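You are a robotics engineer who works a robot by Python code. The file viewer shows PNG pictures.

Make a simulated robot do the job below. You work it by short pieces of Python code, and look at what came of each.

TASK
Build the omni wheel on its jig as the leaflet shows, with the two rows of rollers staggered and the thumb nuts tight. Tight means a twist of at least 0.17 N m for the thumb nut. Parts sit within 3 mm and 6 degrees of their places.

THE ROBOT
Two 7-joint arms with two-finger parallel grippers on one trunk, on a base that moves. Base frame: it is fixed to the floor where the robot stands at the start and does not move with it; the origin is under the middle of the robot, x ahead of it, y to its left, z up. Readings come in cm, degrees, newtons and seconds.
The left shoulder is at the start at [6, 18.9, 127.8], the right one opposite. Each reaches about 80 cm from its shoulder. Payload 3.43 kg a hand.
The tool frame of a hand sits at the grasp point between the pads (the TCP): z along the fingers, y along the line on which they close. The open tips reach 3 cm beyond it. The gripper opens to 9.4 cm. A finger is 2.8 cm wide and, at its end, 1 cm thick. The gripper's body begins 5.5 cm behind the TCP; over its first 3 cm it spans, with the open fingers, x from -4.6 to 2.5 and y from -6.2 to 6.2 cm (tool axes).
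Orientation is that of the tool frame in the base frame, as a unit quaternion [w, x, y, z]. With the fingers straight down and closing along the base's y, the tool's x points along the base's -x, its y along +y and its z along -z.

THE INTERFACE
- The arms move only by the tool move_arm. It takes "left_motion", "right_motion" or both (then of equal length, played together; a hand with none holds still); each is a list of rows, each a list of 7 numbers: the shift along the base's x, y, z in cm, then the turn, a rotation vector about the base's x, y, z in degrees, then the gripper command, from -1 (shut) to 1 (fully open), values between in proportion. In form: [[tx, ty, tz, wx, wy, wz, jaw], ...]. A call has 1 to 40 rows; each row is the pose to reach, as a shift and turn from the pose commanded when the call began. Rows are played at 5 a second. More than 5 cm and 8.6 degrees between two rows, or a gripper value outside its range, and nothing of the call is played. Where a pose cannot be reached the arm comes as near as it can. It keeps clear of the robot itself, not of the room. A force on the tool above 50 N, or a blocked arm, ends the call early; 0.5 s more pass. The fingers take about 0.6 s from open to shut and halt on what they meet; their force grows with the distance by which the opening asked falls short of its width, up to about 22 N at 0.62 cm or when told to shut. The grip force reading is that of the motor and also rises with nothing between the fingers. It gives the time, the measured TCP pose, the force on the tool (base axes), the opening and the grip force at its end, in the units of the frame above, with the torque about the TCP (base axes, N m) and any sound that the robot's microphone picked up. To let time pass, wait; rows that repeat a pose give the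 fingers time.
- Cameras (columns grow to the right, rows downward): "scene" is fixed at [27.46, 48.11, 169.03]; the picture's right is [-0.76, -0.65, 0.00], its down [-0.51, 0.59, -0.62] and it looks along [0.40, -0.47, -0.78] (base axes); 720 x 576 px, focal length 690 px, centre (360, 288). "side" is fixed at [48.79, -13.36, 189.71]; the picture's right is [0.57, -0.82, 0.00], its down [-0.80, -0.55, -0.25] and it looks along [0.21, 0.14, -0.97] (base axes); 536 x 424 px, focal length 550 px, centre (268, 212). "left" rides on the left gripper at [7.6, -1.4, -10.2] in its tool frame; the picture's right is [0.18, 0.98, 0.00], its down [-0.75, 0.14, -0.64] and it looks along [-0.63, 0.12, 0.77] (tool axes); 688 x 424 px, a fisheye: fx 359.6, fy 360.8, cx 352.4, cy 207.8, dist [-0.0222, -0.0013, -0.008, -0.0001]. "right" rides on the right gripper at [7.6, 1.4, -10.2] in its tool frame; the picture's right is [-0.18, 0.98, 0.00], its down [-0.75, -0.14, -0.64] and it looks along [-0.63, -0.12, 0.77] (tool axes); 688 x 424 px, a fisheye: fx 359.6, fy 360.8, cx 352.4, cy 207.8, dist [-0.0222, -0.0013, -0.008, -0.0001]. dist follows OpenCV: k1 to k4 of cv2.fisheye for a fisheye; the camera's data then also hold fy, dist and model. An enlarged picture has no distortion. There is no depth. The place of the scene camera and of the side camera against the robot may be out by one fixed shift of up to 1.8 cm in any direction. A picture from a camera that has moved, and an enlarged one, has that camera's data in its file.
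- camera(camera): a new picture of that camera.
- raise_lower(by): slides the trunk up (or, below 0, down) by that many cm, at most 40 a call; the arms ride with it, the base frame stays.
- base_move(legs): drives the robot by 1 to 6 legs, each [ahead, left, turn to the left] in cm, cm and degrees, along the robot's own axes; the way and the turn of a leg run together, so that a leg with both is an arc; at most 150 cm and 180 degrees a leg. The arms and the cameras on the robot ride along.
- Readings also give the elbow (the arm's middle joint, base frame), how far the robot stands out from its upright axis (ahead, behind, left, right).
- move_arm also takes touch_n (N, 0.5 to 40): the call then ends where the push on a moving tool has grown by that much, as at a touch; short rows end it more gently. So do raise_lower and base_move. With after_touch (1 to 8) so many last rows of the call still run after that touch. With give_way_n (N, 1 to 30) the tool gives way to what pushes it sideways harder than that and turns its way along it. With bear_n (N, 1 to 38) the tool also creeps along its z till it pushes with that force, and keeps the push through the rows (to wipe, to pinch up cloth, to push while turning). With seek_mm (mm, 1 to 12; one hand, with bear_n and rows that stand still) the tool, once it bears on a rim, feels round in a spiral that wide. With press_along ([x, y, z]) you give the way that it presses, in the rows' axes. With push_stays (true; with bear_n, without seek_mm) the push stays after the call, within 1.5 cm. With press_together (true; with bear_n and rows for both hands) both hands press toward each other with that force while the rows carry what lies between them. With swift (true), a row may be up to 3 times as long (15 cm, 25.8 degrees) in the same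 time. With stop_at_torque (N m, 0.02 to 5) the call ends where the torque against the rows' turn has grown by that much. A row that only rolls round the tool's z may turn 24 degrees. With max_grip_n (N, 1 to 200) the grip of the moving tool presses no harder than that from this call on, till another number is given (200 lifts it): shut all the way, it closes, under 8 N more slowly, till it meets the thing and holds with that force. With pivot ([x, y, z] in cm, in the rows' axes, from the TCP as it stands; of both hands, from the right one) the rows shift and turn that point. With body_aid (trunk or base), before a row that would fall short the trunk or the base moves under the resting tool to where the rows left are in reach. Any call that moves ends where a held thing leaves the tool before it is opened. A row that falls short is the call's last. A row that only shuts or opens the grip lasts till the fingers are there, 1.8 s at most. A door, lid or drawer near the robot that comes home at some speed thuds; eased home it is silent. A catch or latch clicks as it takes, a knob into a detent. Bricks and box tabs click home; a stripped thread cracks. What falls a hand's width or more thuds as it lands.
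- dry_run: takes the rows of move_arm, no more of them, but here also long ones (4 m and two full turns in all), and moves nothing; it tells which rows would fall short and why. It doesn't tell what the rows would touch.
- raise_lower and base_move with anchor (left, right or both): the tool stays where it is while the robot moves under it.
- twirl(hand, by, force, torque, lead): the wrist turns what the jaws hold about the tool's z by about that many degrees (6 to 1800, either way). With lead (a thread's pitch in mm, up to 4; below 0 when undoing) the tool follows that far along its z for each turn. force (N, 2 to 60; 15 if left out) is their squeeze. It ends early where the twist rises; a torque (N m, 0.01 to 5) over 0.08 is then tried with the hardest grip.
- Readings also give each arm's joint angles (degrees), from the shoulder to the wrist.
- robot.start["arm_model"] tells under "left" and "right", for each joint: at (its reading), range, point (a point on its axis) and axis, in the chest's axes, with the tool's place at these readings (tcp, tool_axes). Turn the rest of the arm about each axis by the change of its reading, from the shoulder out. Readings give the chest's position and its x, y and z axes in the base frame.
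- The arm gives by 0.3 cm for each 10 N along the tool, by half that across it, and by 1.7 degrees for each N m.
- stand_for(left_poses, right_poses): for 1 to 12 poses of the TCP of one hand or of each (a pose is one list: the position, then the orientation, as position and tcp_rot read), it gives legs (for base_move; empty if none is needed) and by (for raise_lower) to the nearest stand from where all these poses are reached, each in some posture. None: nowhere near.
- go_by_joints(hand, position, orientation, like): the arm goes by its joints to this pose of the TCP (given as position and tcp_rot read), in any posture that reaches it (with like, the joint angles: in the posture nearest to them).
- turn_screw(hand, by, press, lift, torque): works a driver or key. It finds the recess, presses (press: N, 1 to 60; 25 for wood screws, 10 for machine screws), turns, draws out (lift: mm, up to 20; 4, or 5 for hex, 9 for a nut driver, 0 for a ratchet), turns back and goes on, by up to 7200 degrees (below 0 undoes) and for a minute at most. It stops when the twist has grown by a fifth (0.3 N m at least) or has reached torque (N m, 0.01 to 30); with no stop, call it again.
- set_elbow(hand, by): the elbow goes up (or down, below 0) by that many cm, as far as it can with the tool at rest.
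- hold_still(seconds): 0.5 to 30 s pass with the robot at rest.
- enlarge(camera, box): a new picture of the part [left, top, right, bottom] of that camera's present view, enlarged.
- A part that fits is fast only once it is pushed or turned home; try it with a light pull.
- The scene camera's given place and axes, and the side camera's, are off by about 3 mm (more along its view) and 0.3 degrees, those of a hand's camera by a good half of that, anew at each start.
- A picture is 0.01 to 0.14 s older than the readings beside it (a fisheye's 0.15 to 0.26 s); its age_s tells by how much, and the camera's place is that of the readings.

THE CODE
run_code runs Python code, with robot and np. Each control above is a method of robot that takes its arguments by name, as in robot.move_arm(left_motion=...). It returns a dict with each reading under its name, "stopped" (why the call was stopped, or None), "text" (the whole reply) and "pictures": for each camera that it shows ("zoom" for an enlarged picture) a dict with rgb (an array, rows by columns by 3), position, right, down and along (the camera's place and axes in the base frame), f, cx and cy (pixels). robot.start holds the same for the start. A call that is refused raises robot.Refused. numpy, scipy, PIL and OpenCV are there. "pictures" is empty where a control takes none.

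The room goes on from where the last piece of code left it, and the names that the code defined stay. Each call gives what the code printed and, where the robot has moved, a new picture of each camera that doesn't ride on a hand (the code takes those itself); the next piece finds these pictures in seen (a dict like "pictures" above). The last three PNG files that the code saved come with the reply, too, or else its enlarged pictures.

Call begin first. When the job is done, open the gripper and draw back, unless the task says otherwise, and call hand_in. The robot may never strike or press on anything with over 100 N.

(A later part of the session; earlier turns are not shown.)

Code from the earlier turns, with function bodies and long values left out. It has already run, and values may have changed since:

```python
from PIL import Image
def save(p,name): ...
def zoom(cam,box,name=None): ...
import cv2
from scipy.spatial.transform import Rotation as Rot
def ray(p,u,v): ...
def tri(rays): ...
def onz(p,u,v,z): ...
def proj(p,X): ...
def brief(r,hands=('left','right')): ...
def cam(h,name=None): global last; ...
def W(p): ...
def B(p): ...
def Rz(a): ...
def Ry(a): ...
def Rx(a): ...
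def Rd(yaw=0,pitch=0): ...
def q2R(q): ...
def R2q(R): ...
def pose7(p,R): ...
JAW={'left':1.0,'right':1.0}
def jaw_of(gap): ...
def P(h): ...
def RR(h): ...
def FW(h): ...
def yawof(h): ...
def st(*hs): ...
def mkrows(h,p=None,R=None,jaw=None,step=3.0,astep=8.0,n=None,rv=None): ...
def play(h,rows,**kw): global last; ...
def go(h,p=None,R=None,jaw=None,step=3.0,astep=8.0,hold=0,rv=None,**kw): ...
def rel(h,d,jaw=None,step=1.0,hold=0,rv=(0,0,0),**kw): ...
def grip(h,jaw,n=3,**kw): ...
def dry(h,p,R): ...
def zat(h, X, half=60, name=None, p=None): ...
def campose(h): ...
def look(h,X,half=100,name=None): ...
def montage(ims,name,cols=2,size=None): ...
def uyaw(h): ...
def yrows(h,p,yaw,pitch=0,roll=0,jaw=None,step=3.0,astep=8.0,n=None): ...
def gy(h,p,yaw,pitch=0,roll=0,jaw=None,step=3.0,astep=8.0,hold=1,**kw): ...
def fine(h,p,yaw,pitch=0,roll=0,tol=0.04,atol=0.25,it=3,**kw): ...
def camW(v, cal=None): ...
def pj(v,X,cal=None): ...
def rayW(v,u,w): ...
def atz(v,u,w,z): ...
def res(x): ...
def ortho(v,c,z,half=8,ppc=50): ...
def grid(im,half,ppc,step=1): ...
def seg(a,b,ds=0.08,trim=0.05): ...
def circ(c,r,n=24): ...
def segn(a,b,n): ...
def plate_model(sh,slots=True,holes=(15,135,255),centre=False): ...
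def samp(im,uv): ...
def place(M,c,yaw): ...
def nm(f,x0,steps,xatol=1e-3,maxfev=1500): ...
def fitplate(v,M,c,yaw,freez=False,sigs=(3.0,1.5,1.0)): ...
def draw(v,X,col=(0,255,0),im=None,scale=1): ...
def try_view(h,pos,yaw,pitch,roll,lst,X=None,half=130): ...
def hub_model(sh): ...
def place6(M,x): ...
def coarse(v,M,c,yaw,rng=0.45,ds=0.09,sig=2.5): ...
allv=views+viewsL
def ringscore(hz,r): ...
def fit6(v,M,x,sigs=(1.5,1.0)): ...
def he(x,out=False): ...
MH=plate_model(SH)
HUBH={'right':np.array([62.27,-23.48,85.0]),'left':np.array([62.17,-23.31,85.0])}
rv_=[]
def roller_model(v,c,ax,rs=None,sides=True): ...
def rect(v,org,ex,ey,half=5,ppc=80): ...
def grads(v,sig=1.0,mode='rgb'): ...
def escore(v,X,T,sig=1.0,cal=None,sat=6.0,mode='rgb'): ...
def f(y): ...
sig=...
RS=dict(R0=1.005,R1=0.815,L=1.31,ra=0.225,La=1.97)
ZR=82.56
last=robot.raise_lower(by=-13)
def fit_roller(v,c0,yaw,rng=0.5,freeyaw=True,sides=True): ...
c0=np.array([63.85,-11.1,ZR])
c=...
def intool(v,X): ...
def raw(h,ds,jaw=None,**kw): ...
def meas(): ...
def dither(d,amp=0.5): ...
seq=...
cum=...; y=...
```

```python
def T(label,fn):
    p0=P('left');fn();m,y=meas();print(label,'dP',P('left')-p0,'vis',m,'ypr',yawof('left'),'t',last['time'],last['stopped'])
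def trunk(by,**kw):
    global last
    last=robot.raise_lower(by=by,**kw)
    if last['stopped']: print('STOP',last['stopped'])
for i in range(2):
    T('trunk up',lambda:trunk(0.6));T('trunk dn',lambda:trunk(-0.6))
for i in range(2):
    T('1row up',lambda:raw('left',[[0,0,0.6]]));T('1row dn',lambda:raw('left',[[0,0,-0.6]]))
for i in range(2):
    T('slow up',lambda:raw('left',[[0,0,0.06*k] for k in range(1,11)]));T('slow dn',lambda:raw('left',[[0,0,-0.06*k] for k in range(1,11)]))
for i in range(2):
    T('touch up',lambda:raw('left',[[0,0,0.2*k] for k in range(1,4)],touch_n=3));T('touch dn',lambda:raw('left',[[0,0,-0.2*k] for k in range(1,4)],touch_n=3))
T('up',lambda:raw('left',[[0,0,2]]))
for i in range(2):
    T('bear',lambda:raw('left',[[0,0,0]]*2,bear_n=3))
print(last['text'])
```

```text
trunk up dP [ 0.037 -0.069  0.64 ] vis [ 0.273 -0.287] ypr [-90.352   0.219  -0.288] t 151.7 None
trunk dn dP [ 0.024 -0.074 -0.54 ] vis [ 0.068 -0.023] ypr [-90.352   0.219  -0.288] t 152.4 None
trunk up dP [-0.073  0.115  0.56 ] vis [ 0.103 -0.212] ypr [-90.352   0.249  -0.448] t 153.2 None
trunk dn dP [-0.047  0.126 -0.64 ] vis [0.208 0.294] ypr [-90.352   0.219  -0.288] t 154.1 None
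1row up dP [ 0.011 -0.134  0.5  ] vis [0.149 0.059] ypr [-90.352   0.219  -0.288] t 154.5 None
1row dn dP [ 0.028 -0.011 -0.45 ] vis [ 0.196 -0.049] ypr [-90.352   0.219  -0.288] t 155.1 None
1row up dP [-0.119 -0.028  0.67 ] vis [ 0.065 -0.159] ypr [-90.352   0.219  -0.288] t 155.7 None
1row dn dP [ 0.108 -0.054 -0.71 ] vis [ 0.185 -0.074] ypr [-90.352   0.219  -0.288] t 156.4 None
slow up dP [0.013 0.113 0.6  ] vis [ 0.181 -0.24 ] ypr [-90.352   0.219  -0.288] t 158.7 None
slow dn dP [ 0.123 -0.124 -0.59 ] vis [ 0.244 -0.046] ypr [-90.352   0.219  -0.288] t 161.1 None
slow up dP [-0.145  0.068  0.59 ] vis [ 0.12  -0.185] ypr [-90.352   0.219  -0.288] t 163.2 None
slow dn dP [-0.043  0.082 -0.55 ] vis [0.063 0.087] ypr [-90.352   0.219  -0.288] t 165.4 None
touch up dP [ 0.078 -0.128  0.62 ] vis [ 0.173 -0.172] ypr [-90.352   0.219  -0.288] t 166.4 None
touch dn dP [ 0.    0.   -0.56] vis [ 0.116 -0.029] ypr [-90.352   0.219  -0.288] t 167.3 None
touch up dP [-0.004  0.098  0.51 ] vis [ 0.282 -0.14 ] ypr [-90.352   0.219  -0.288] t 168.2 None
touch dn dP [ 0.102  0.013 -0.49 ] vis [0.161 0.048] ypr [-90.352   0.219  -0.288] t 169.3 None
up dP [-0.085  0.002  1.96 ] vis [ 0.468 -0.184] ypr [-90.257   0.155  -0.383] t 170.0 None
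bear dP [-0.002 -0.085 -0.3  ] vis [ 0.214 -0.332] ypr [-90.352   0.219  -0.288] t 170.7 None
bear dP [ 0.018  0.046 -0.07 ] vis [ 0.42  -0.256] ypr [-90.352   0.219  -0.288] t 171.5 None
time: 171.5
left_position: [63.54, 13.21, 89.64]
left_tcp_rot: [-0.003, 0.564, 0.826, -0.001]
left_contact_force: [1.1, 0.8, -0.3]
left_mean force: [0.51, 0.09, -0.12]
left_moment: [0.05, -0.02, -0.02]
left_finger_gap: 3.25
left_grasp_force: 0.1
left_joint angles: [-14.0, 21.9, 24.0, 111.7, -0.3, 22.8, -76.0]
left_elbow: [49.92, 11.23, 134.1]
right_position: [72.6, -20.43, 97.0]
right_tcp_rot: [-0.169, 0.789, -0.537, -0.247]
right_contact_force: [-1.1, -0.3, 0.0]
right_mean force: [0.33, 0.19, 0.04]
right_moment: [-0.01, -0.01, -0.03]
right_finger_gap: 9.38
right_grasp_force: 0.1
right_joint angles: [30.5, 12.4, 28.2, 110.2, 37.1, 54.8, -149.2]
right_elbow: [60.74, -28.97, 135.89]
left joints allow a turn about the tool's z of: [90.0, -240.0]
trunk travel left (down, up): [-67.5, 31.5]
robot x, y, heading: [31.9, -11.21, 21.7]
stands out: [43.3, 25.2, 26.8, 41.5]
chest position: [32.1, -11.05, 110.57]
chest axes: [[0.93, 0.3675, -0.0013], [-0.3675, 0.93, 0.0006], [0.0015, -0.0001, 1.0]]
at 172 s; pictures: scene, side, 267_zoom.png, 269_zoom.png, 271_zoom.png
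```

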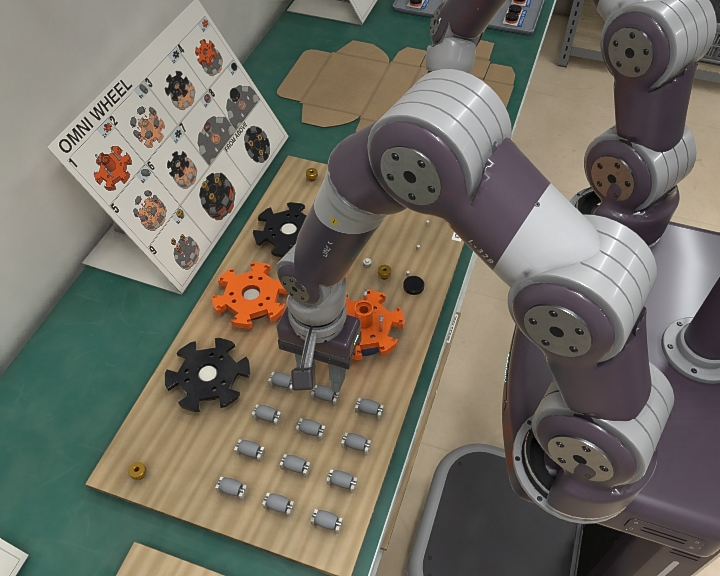

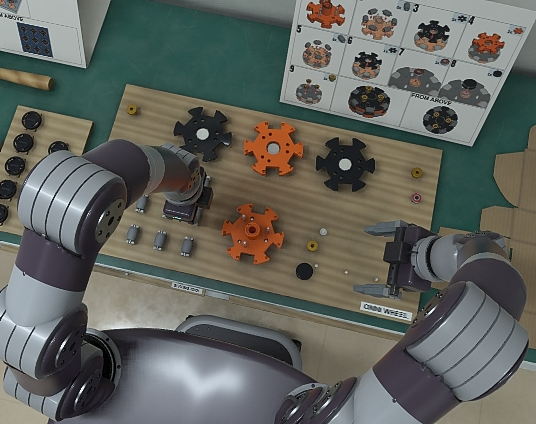

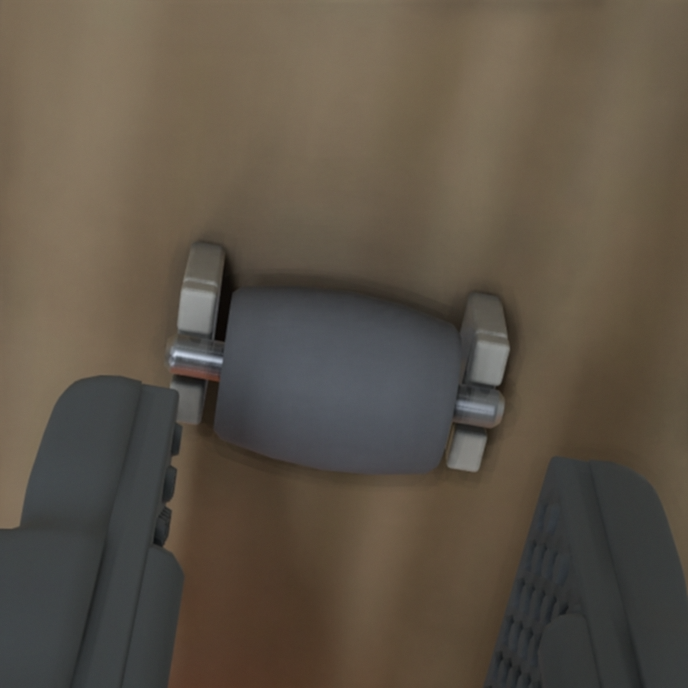

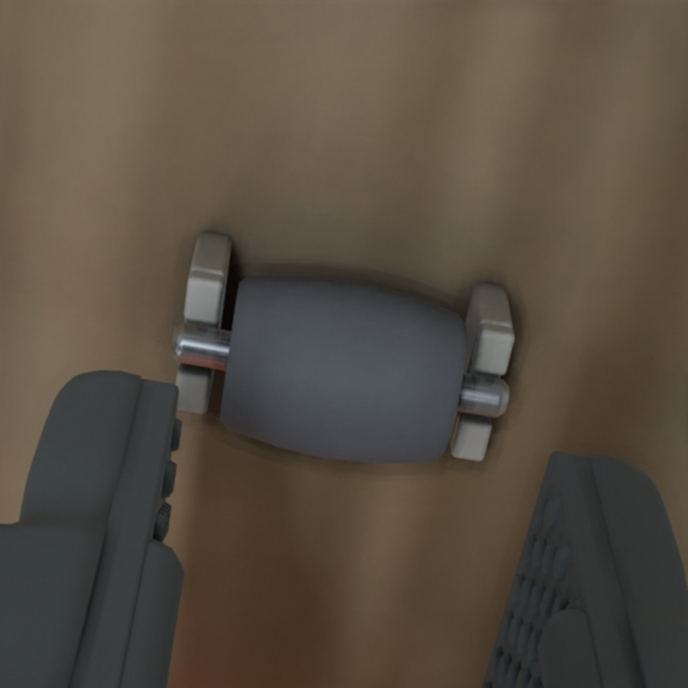

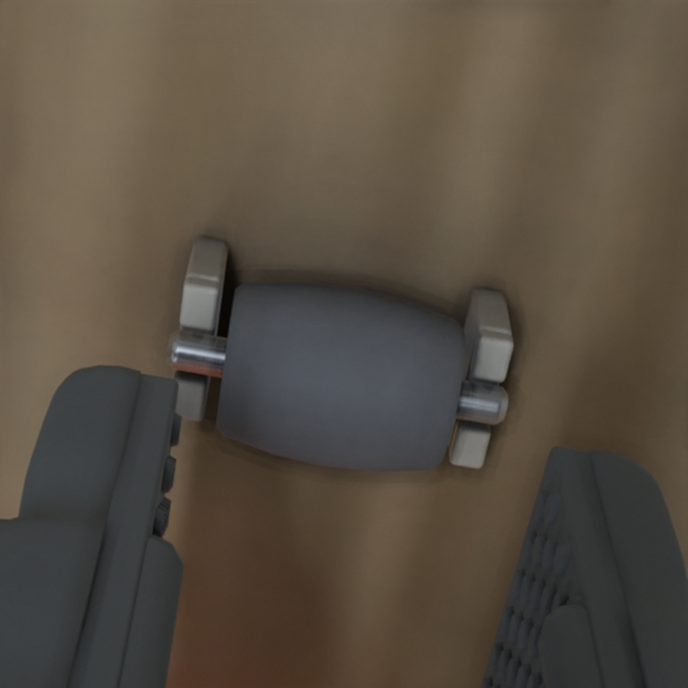

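```python
def meas2():
    v=look('left',[63.8,-11.3,ZR],70);o,M=camW(v)
    c,y,s=fit_roller(v,np.array([63.8,-11.3,o[2]-15.62]),0,0.3,freeyaw=False)
    return (o-c)[:2],o-v['P'],v
gy('left',[63.8,-11.3,88],-90,hold=2)
cum=np.zeros(3)
for d in seq:
    d=np.array(d,float);cum+=d
    raw('left',[d+[0,0,0.5],d,d,d])
    m,op,v=meas2();print(cum,'P',P('left'),'cam-P',op,'true',m,'err',m-cum[:2])
```

```text
[0. 0. 0.] P [ 63.897 -11.307  87.96 ] cam-P [-1.528  7.775 10.249] true [-1.312  7.846] err [-1.312  7.846]
[0. 0. 0.] P [ 63.843 -11.2    87.91 ] cam-P [-1.328  7.792 10.229] true [-1.314  7.784] err [-1.314  7.784]
[0.1 0.  0. ] P [ 63.871 -11.211  87.89 ] cam-P [-1.328  7.792 10.229] true [-1.272  7.793] err [-1.372  7.793]
[0.2 0.  0. ] P [ 63.953 -11.276  87.88 ] cam-P [-1.339  7.764 10.189] true [-1.149  7.829] err [-1.349  7.829]
[0.1 0.  0. ] P [ 63.903 -11.32   87.86 ] cam-P [-1.422  7.743 10.209] true [-1.229  7.807] err [-1.329  7.807]
[0. 0. 0.] P [ 63.728 -11.272  87.86 ] cam-P [-1.304  7.825 10.169] true [-1.387  7.888] err [-1.387  7.888]
[0.  0.1 0. ] P [ 63.816 -11.188  87.93 ] cam-P [-1.408  7.942 10.099] true [-1.31   7.941] err [-1.31   7.841]
[0.  0.2 0. ] P [ 63.838 -11.025  87.95 ] cam-P [-1.408  7.834 10.139] true [-1.394  8.004] err [-1.394  7.804]
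[0.  0.1 0. ] P [ 63.73  -11.187  87.91 ] cam-P [-1.413  7.847 10.189] true [-1.407  7.962] err [-1.407  7.862]
[0. 0. 0.] P [ 63.935 -11.268  87.91 ] cam-P [-1.471  7.838 10.109] true [-1.417  7.869] err [-1.417  7.869]
[0.04 0.   0.  ] P [ 63.931 -11.277  87.92 ] cam-P [-1.475  7.829 10.109] true [-1.282  7.853] err [-1.322  7.853]
[0.08 0.   0.  ] P [ 63.938 -11.313  87.93 ] cam-P [-1.475  7.829 10.109] true [-1.278  7.809] err [-1.358  7.809]
[0.04 0.   0.  ] P [ 63.862 -11.315  87.99 ] cam-P [-1.412  7.825 10.179] true [-1.287  7.741] err [-1.327  7.741]
[0. 0. 0.] P [ 63.771 -11.3    88.06 ] cam-P [-1.254  7.816 10.179] true [-1.358  7.828] err [-1.358  7.828]
at 185 s; pictures: scene, side, 297_zoom.png, 299_zoom.png, 301_zoom.png
```

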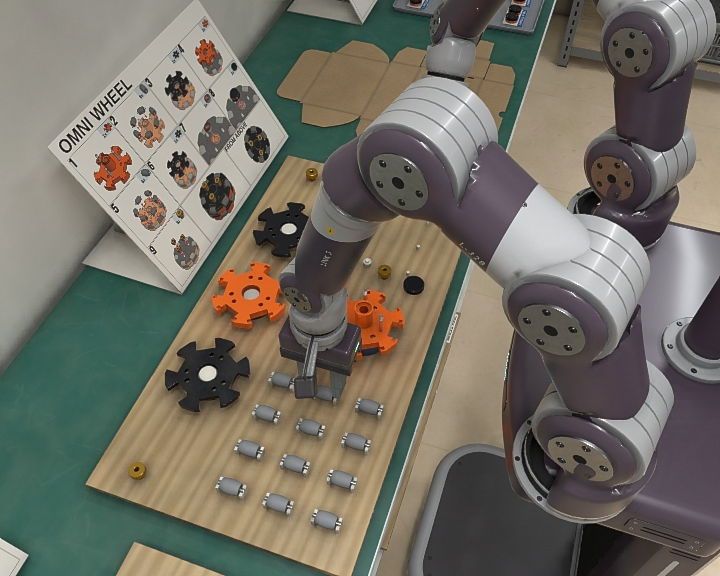

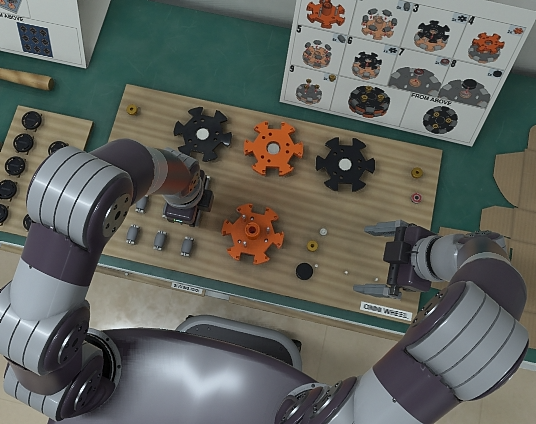

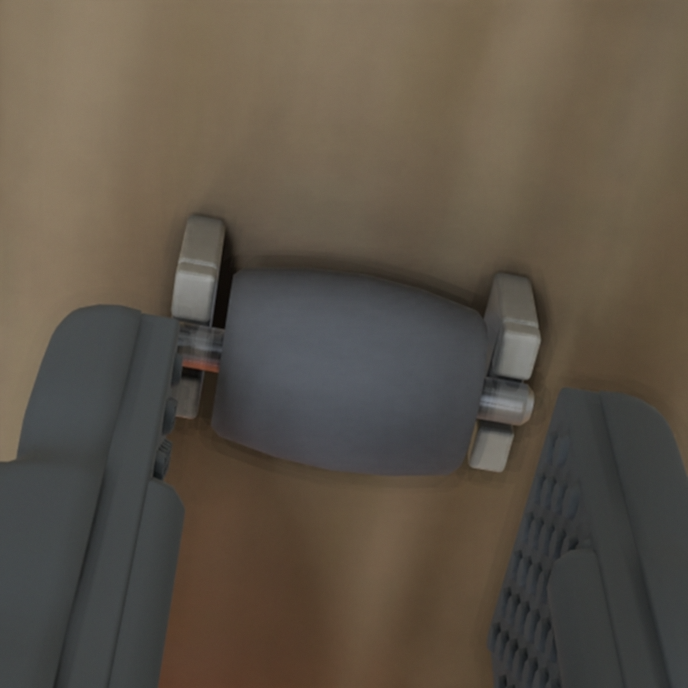

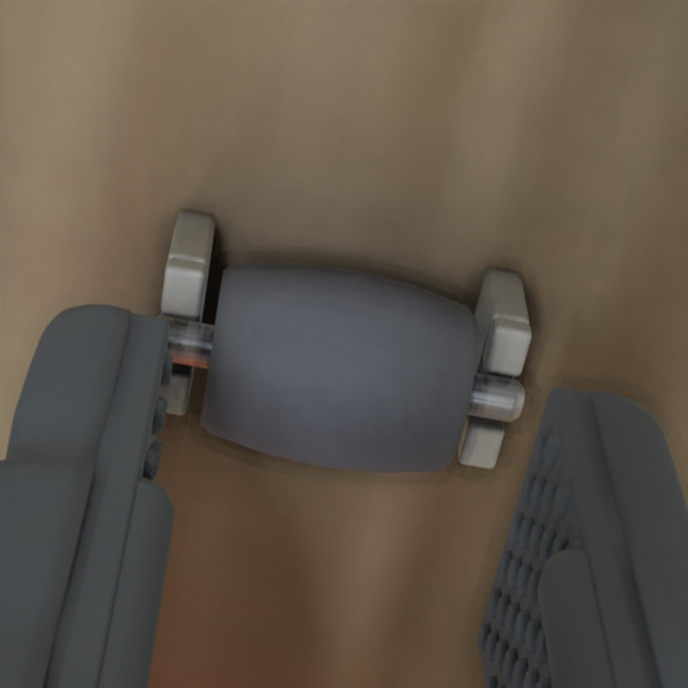

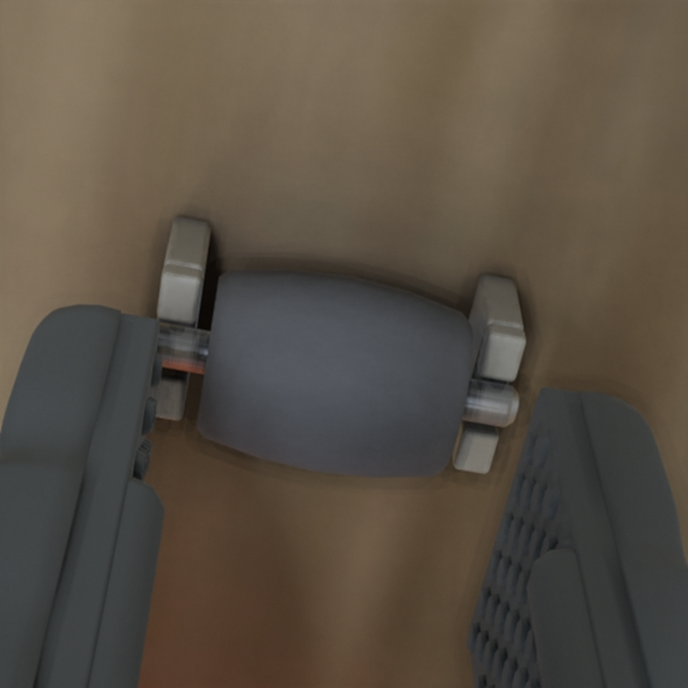

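```python
HE={}
for h in ('left','right'):
    vs=[v for v in allv if v['hand']==h]
    offs=np.array([(camW(v)[0]-v['P'])@v['R'] for v in vs]);Rm=Rot.from_matrix([v['R'].T@camW(v)[1] for v in vs]).mean().as_matrix()
    HE[h]=(offs.mean(0),Rm);print(h,offs.mean(0),offs.std(0))
def tool_of(v):
    o,M=camW(v);off,Rm=HE[v['hand']];R=M@Rm.T;return o-R@off,R
def intool(v,X):
    p,R=tool_of(v);return (np.array(X)-p)@R
def fromtool(v,x):
    p,R=tool_of(v);return p+np.array(x)@R.T
def vline(h,dz,step=0.1,dxy=(0,0),**kw):
    n=max(1,int(np.ceil(abs(dz)/step)))
    return raw(h,[[dxy[0],dxy[1],dz*k/n] for k in range(1,n+1)],**kw)
gy('left',[63.8,-11.3,87],-90,jaw=jaw_of(3.2),hold=2)
for i in range(2):
    v=look('left',[63.8,-11.3,ZR],70);c,y,s=fit_roller(v,np.array([63.8,-11.3,ZR]),0,0.3)
    p,R=tool_of(v);e=c-p;print(c,y,s,e)
    if np.linalg.norm(e[:2])>0.05: raw('left',[[e[0],e[1],0]]*3)
st('left')
vline('left',-1.6,0.08,touch_n=3);st('left');print(last['text'][:200])
v=look('left',[63.8,-11.3,ZR],70,'a.png')
z=zoom('scene',[265,345,385,441],'b.png')
```

```text
left [  7.728  -1.322 -10.247] [0.113 0.135 0.058]
right [  7.576   1.276 -10.218] [0.108 0.092 0.065]
[ 63.85 -11.35  82.56] 0.4746878620051709 0.29825351059612154 [ 0.069 -0.14  -4.351]
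[ 63.74  -11.255  82.56 ] 0.18612246734971372 0.32372248166625495 [-0.038  0.124 -4.159]
left t 187.5 P [ 63.845 -11.276  86.85 ] ypr [-89.779   0.      0.   ] F [ 0.075 -0.353 -0.3  ] M [0.017 0.015 0.   ] gap 3.25 gf 0.1 J [-13.9, 25.0, 26.8, 110.3, 0.0, 17.8, -75.8] stop None
STOP stopped in row 11 (left hand): the force on the tool changed by as much as was asked; the commanded pose now lies on the row's line, as far along as the tool got
left t 190.2 P [ 63.799 -11.365  86.05 ] ypr [-89.779   0.      0.   ] F [ 0.726 -1.15   1.9  ] M [0.018 0.046 0.02 ] gap 3.25 gf 0.1 J [-14.0, 26.0, 27.3, 109.7, 0.0, 16.8, -75.7] stop stopped in row 11 (left hand): the force on the tool changed by as much as was asked; the commanded pose now lies on the row's line, as far along as the tool got
time: 190.2
left_position: [63.48, 13.03, 86.05]
left_tcp_rot: [0.0, 0.56, 0.829, 0.0]
left_contact_force: [1.1, -0.8, 1.9]
left_moment: [0.0, 0.05, 0.02]
left_finger_gap: 3.25
left_grasp_force: 0.1
l
at 190 s; pictures: scene, side, a.png, b.png
```

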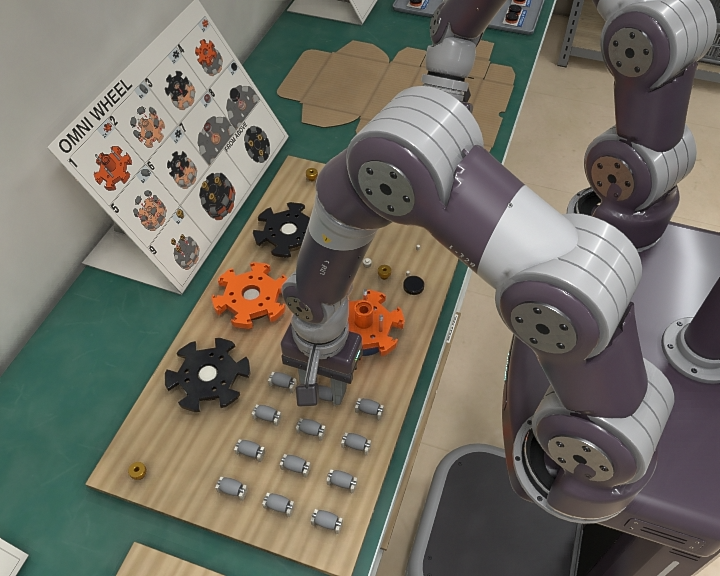

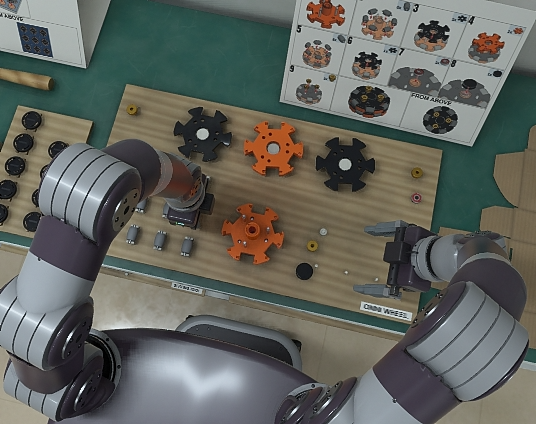

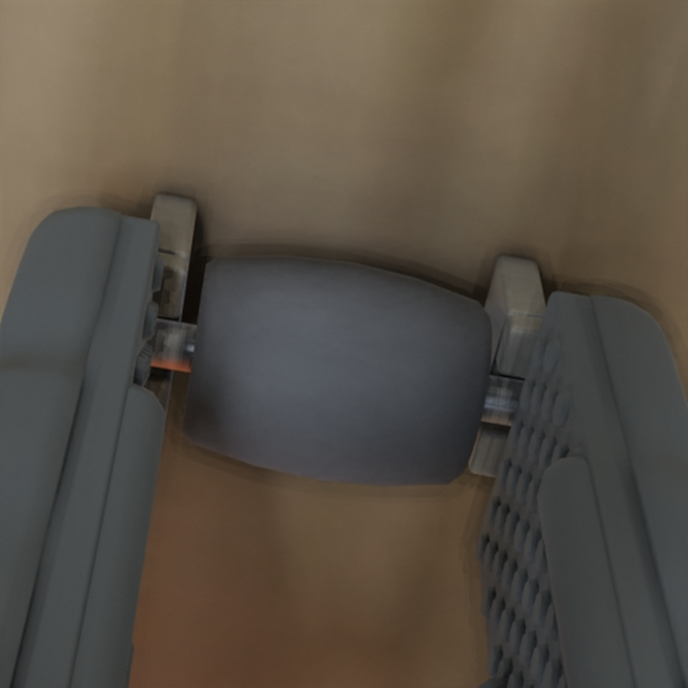

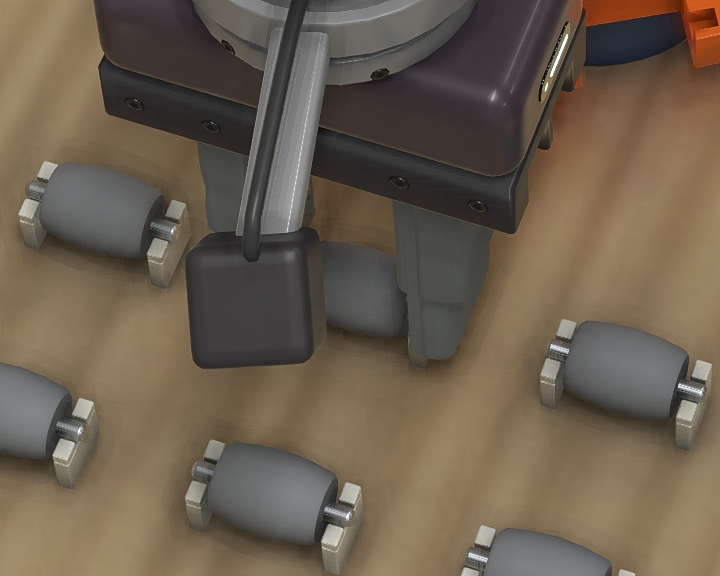

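```python
def fit_roller3(v,c0,ax,sides=True,sigs=(4,2)):
    o,M=camW(v);d=(c0-o)/np.linalg.norm(c0-o);e1=np.cross(d,[0,0,1.]);e1/=np.linalg.norm(e1);e2=np.cross(d,e1);E=np.array([e1,e2,d])
    y=np.zeros(3)
    for sig in sigs: y,s=nm(lambda y:-escore(v,*roller_model(v,c0+y@E,ax),sig,mode='chroma',sat=15),y,np.array([.01,.01,.06])*sig)
    return c0+y@E,s
c,y,s=fit_roller(v,np.array([63.8,-11.3,ZR]),0,0.3);print(intool(v,c))
c3,s=fit_roller3(v,c,[1,0,0]);print(c3,intool(v,c3),s)
im=draw(v,roller_model(v,c3,[1,0,0])[0])
g=last['left_finger_gap']/2
for zt,col in ((3.0,(255,0,0)),(3.2,(255,255,0))):
  for sg in (1,-1):
    X=np.vstack([seg([1.4,sg*g,zt],[-1.4,sg*g,zt])[0],seg([1.4,sg*g,zt],[1.4,sg*(g+1),zt])[0],seg([1.4,sg*g,zt],[1.4,sg*g,0])[0]])
    im=draw(v,fromtool(v,X),col,im)
Image.fromarray(cv2.resize(im,None,fx=1.5,fy=1.5)).save('a.png')
r=robot.hold_still(seconds=1);print(r['left_mean force'] if 'left_mean force' in r else r['text'])
```

```text
[-0.083  0.059  3.572]
[ 63.663 -11.23   82.776] [0.045 0.038 3.356] 0.31093007355491836
[0.0, -0.15, 1.48]
at 191 s; pictures: scene, side, a.png
```

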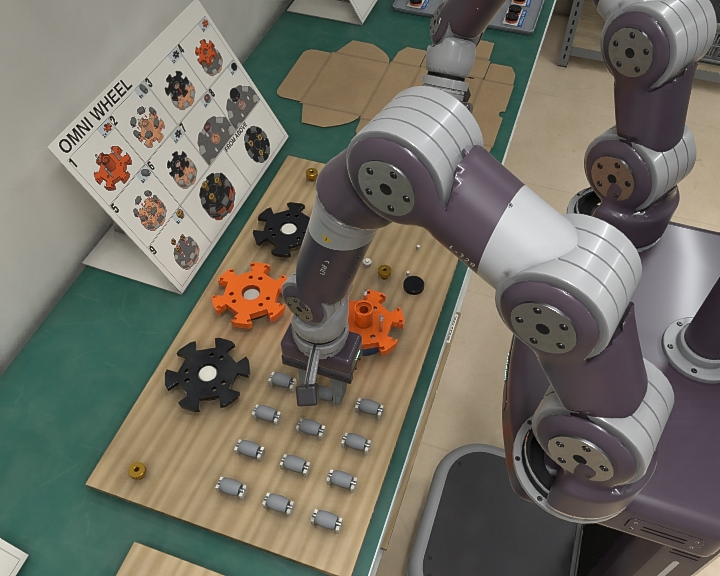

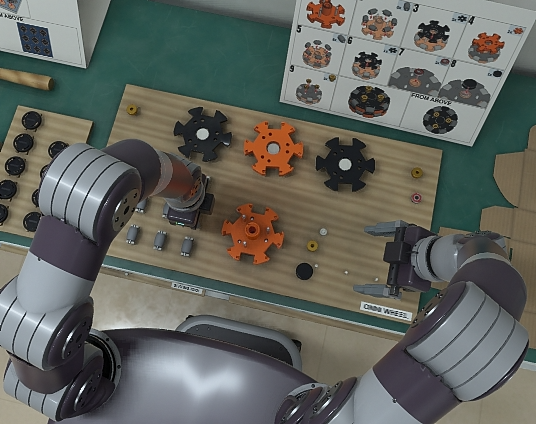

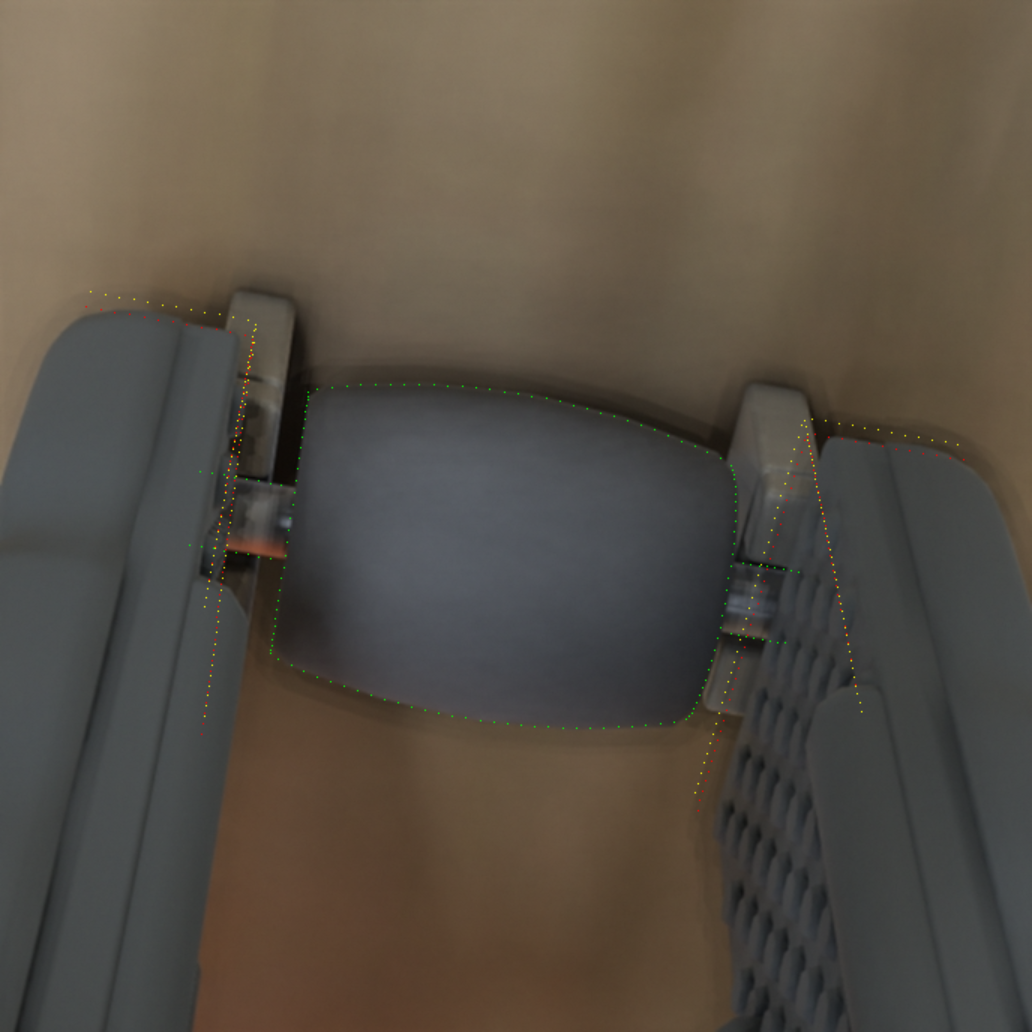

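```python
raw('left',[[0,0,0.04]]*2)
grip('left',-1,n=4,max_grip_n=12);st('left')
v=look('left',P('left')-[0,0,3.3],70)
c3,s=fit_roller3(v,fromtool(v,[0,0,3.35]),tool_of(v)[1][:,1]);print(intool(v,c3),s)
vline('left',1.5,0.3);st('left')
v=look('left',P('left')-[0,0,3.3],70)
c3,s=fit_roller3(v,fromtool(v,[0,0,3.35]),tool_of(v)[1][:,1]);print(intool(v,c3),s)
Image.fromarray(draw(v,roller_model(v,c3,tool_of(v)[1][:,1])[0])).save('a.png')
w=look('right',P('left')-[0,0,3.3],57,'c.png')
```

```text
left t 193.1 P [ 63.827 -11.268  86.18 ] ypr [-89.779   0.095  -0.064] F [1.021 0.132 2.1  ] M [-0.03 -0.02 -0.03] gap 2.51 gf 10.7 J [-14.0, 26.1, 27.2, 109.6, -0.3, 17.1, -75.4] stop None
[0.033 0.055 3.5  ] 0.1771793645949881
left t 194.4 P [ 63.797 -11.289  87.67 ] ypr [-89.779   0.095  -0.064] F [ 0.   0.  -0.1] M [-0.004 -0.009  0.04 ] gap 2.51 gf 10.9 J [-14.0, 23.9, 26.2, 110.6, -0.2, 19.3, -75.5] stop None
[0.091 0.074 3.404] 0.20646200802063394
at 194 s; pictures: scene, side, a.png, c.png
```

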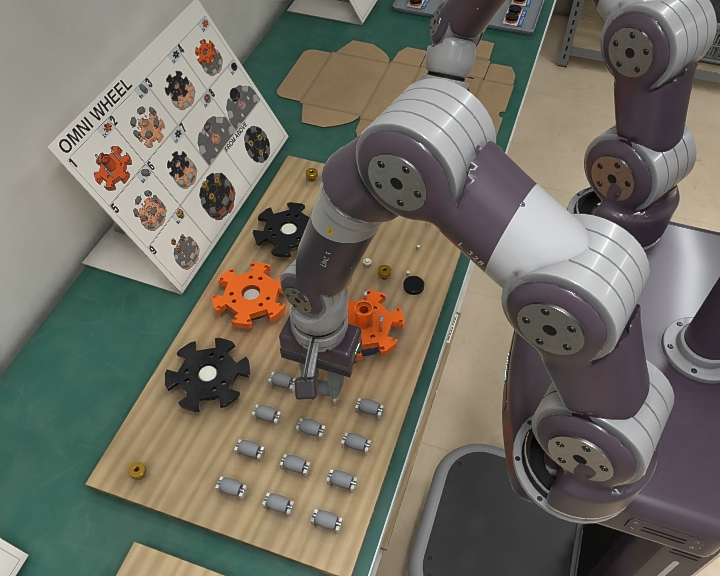

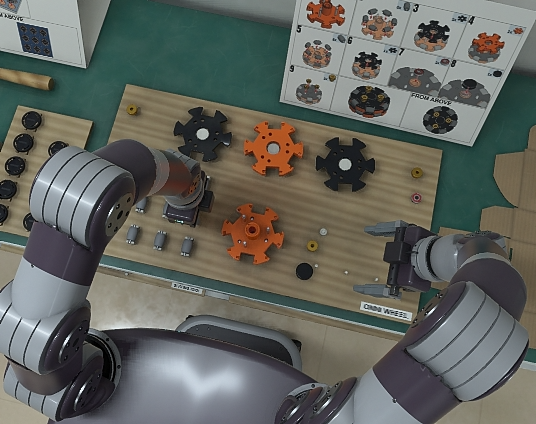

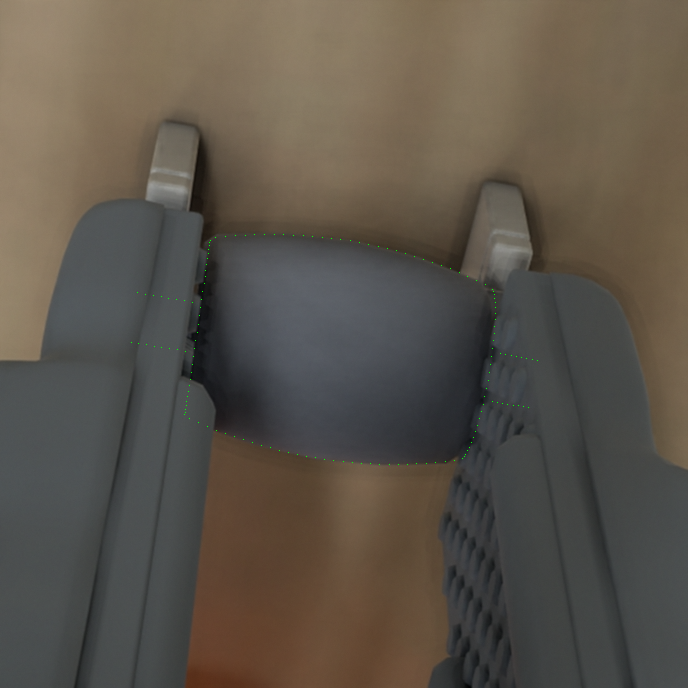

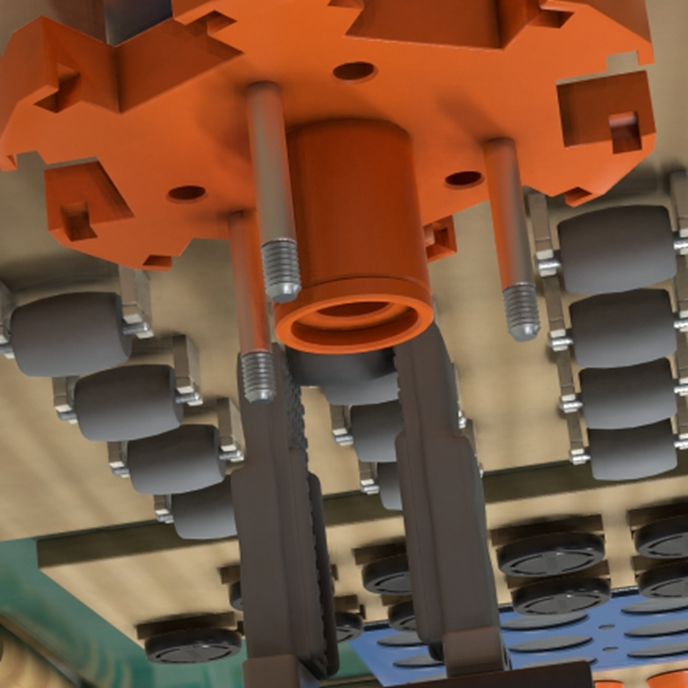

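```python
def hover_pose(h,c,phi,z): 
    return np.array([c[0]+5.2*np.cos(np.radians(phi)),c[1]+5.2*np.sin(np.radians(phi)),z])
def wrapL(y):
    while y>135:y-=360
    while y<=-200:y+=360
    return y
def lookbox(h,box,name=None):
    z=dict(zoom(h,box,name));z['hand']=h;z['P']=P(h);z['R']=RR(h);return z
gy('left',[63.8,-11.3,95],-90,hold=0)
phi=-60
hp=hover_pose('left',HUBH['left'],phi,95)
gy('left',hp,phi,hold=0)
gy('left',hp-[0,0,5],phi,step=1.5,hold=2);st('left')
v=lookbox('left',[190,0,500,200]);print(v['f'])
c=coarse(v,MH,HUBH['left'],0,0.27);c,y,s=fitplate(v,MH,c,0,True);print(c,y,s)
p,R=tool_of(v)
tgt=hover_pose('left',c,phi+y,c[2]);print('slot in tool',intool(v,tgt))
im=draw(v,place(MH,c,y)[0],scale=2);Image.fromarray(im).save('a.png')
w=look('right',P('left')-[0,0,4],57,'c.png')
```

```text
left t 198.5 P [ 65.017 -27.886  90.06 ] ypr [-60.129   0.216  -0.075] F [-0.13  -0.056  0.1  ] M [-0.028  0.011  0.04 ] gap 2.51 gf 10.5 J [-36.4, 32.9, 18.8, 93.9, 0.1, 34.4, -23.6] stop None
642.2
[ 62.223 -23.342  84.901] 0.18099403026960406 0.44760427869997027
slot in tool [ 0.083 -0.063  5.059]
at 199 s; pictures: scene, side, a.png, c.png
```

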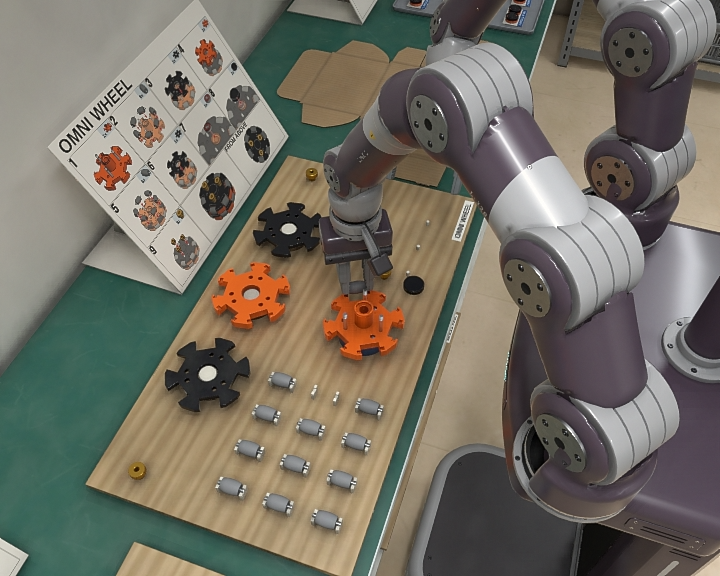

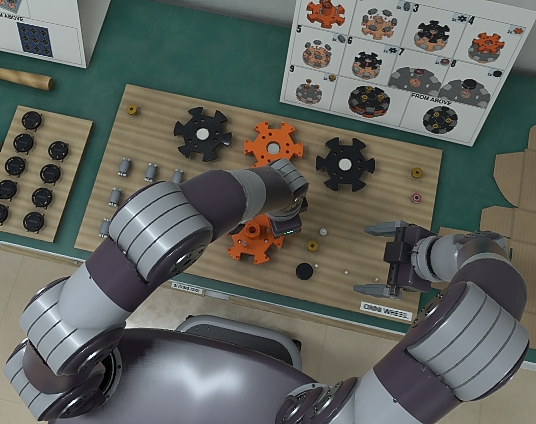

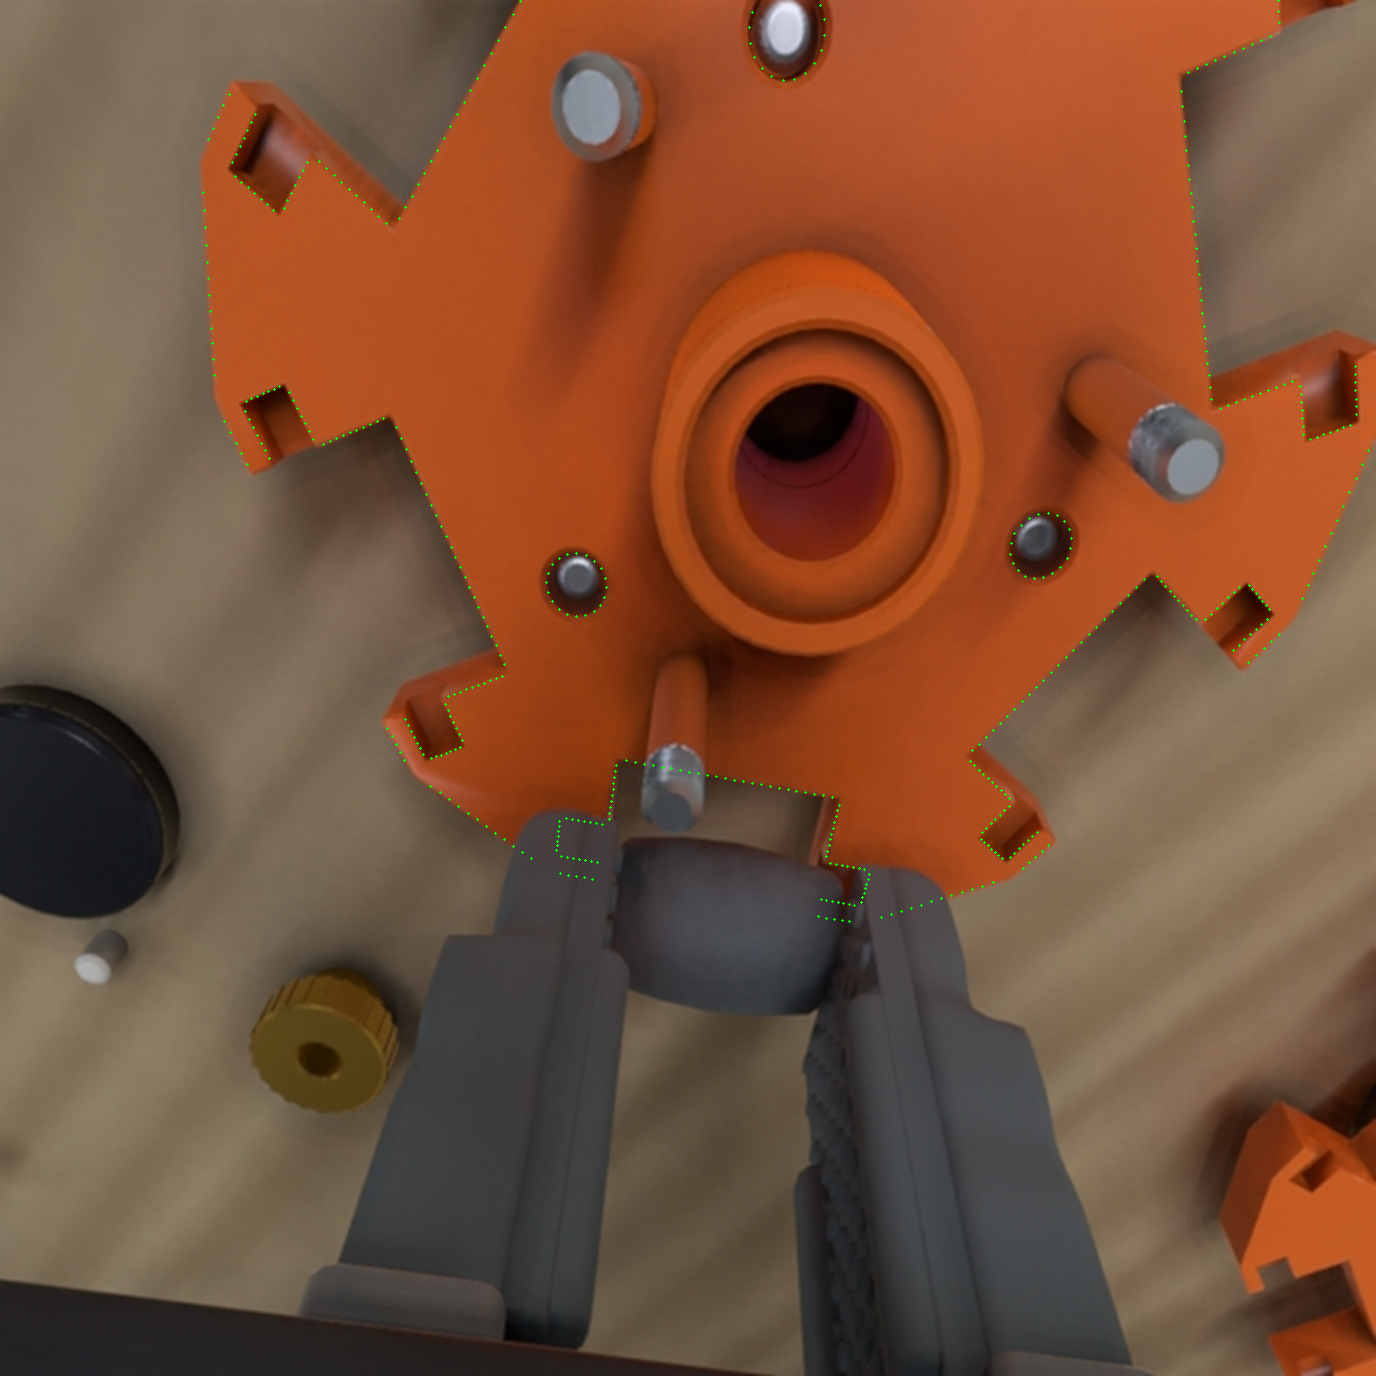

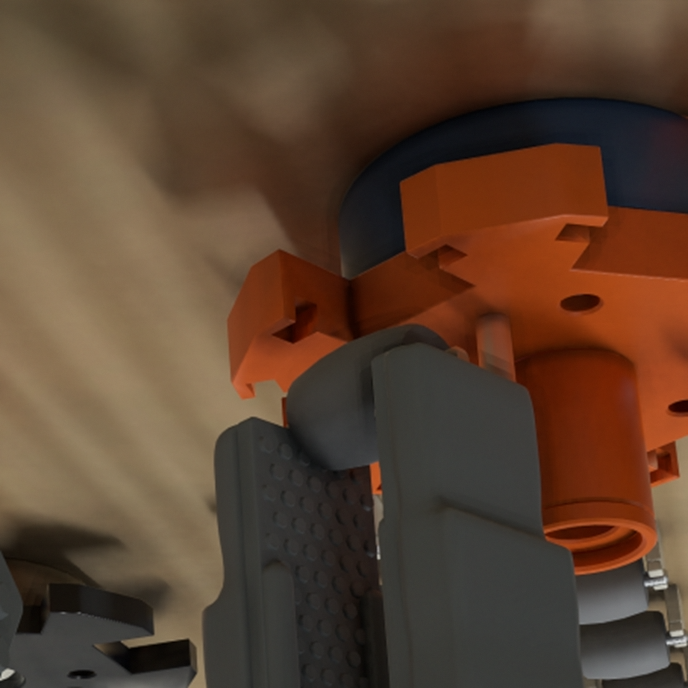

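```python
def slot_off(phi,M,c0,y0,h='left',name=None):
    v=lookbox(h,[190,0,500,200])
    c=coarse(v,M,c0,y0,0.27);c,y,s=fitplate(v,M,c,y0,True)
    tgt=hover_pose(h,c,phi+y-y0,c[2]);p,R=tool_of(v)
    ty=np.degrees(np.arctan2(-R[1,0],-R[0,0]));dy=(phi+y-y0-ty+90)%180-90
    if name: Image.fromarray(draw(v,place(M,c,y)[0])).save(name)
    return v,tgt,dy,s
held=np.array([0.09,0.02,3.40])
for i in range(3):
    v,tgt,dy,s=slot_off(phi,MH,HUBH['left'],0)
    e=tgt-fromtool(v,held);print('err',e,'tool',intool(v,tgt),'dyaw',round(dy,2),round(s,2))
    if i>0 and np.linalg.norm(e[:2])<0.035: break
    dz=e[2]+1.15
    raw('left',[[e[0],e[1],dz]]*3)
vline('left',-1.7,0.1,touch_n=3);st('left')
v,tgt,dy,s=slot_off(phi,MH,HUBH['left'],0,name='a.png');print('slot in tool',intool(v,tgt),s)
w=look('right',P('left')-[0,0,3.4],57,'c.png')
```

```text
err [-0.077 -0.039 -1.645] tool [ 0.09  -0.064  5.045] dyaw 0.17 0.44
err [ 0.052  0.041 -1.16 ] tool [0.095 0.087 4.56 ] dyaw 0.14 0.42
err [-0.01   0.04  -1.074] tool [0.126 0.033 4.474] dyaw 0.12 0.42
STOP stopped in row 16 (left hand): the force on the tool changed by as much as was asked; the commanded pose now lies on the row's line, as far along as the tool got
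left t 204.6 P [ 64.864 -27.836  88.24 ] ypr [-60.129   0.216  -0.075] F [0.446 0.038 0.1  ] M [-0.007  0.035 -0.02 ] gap 2.51 gf 10.8 J [-36.5, 34.9, 19.9, 93.2, 0.1, 32.1, -23.5] stop stopped in row 16 (left hand): the force on the tool changed by as much as was asked; the commanded pose now lies on the row's line, as far along as the tool got
slot in tool [ 0.149 -0.07   3.228] 0.3882890681071614
at 205 s; pictures: scene, side, a.png, c.png
```

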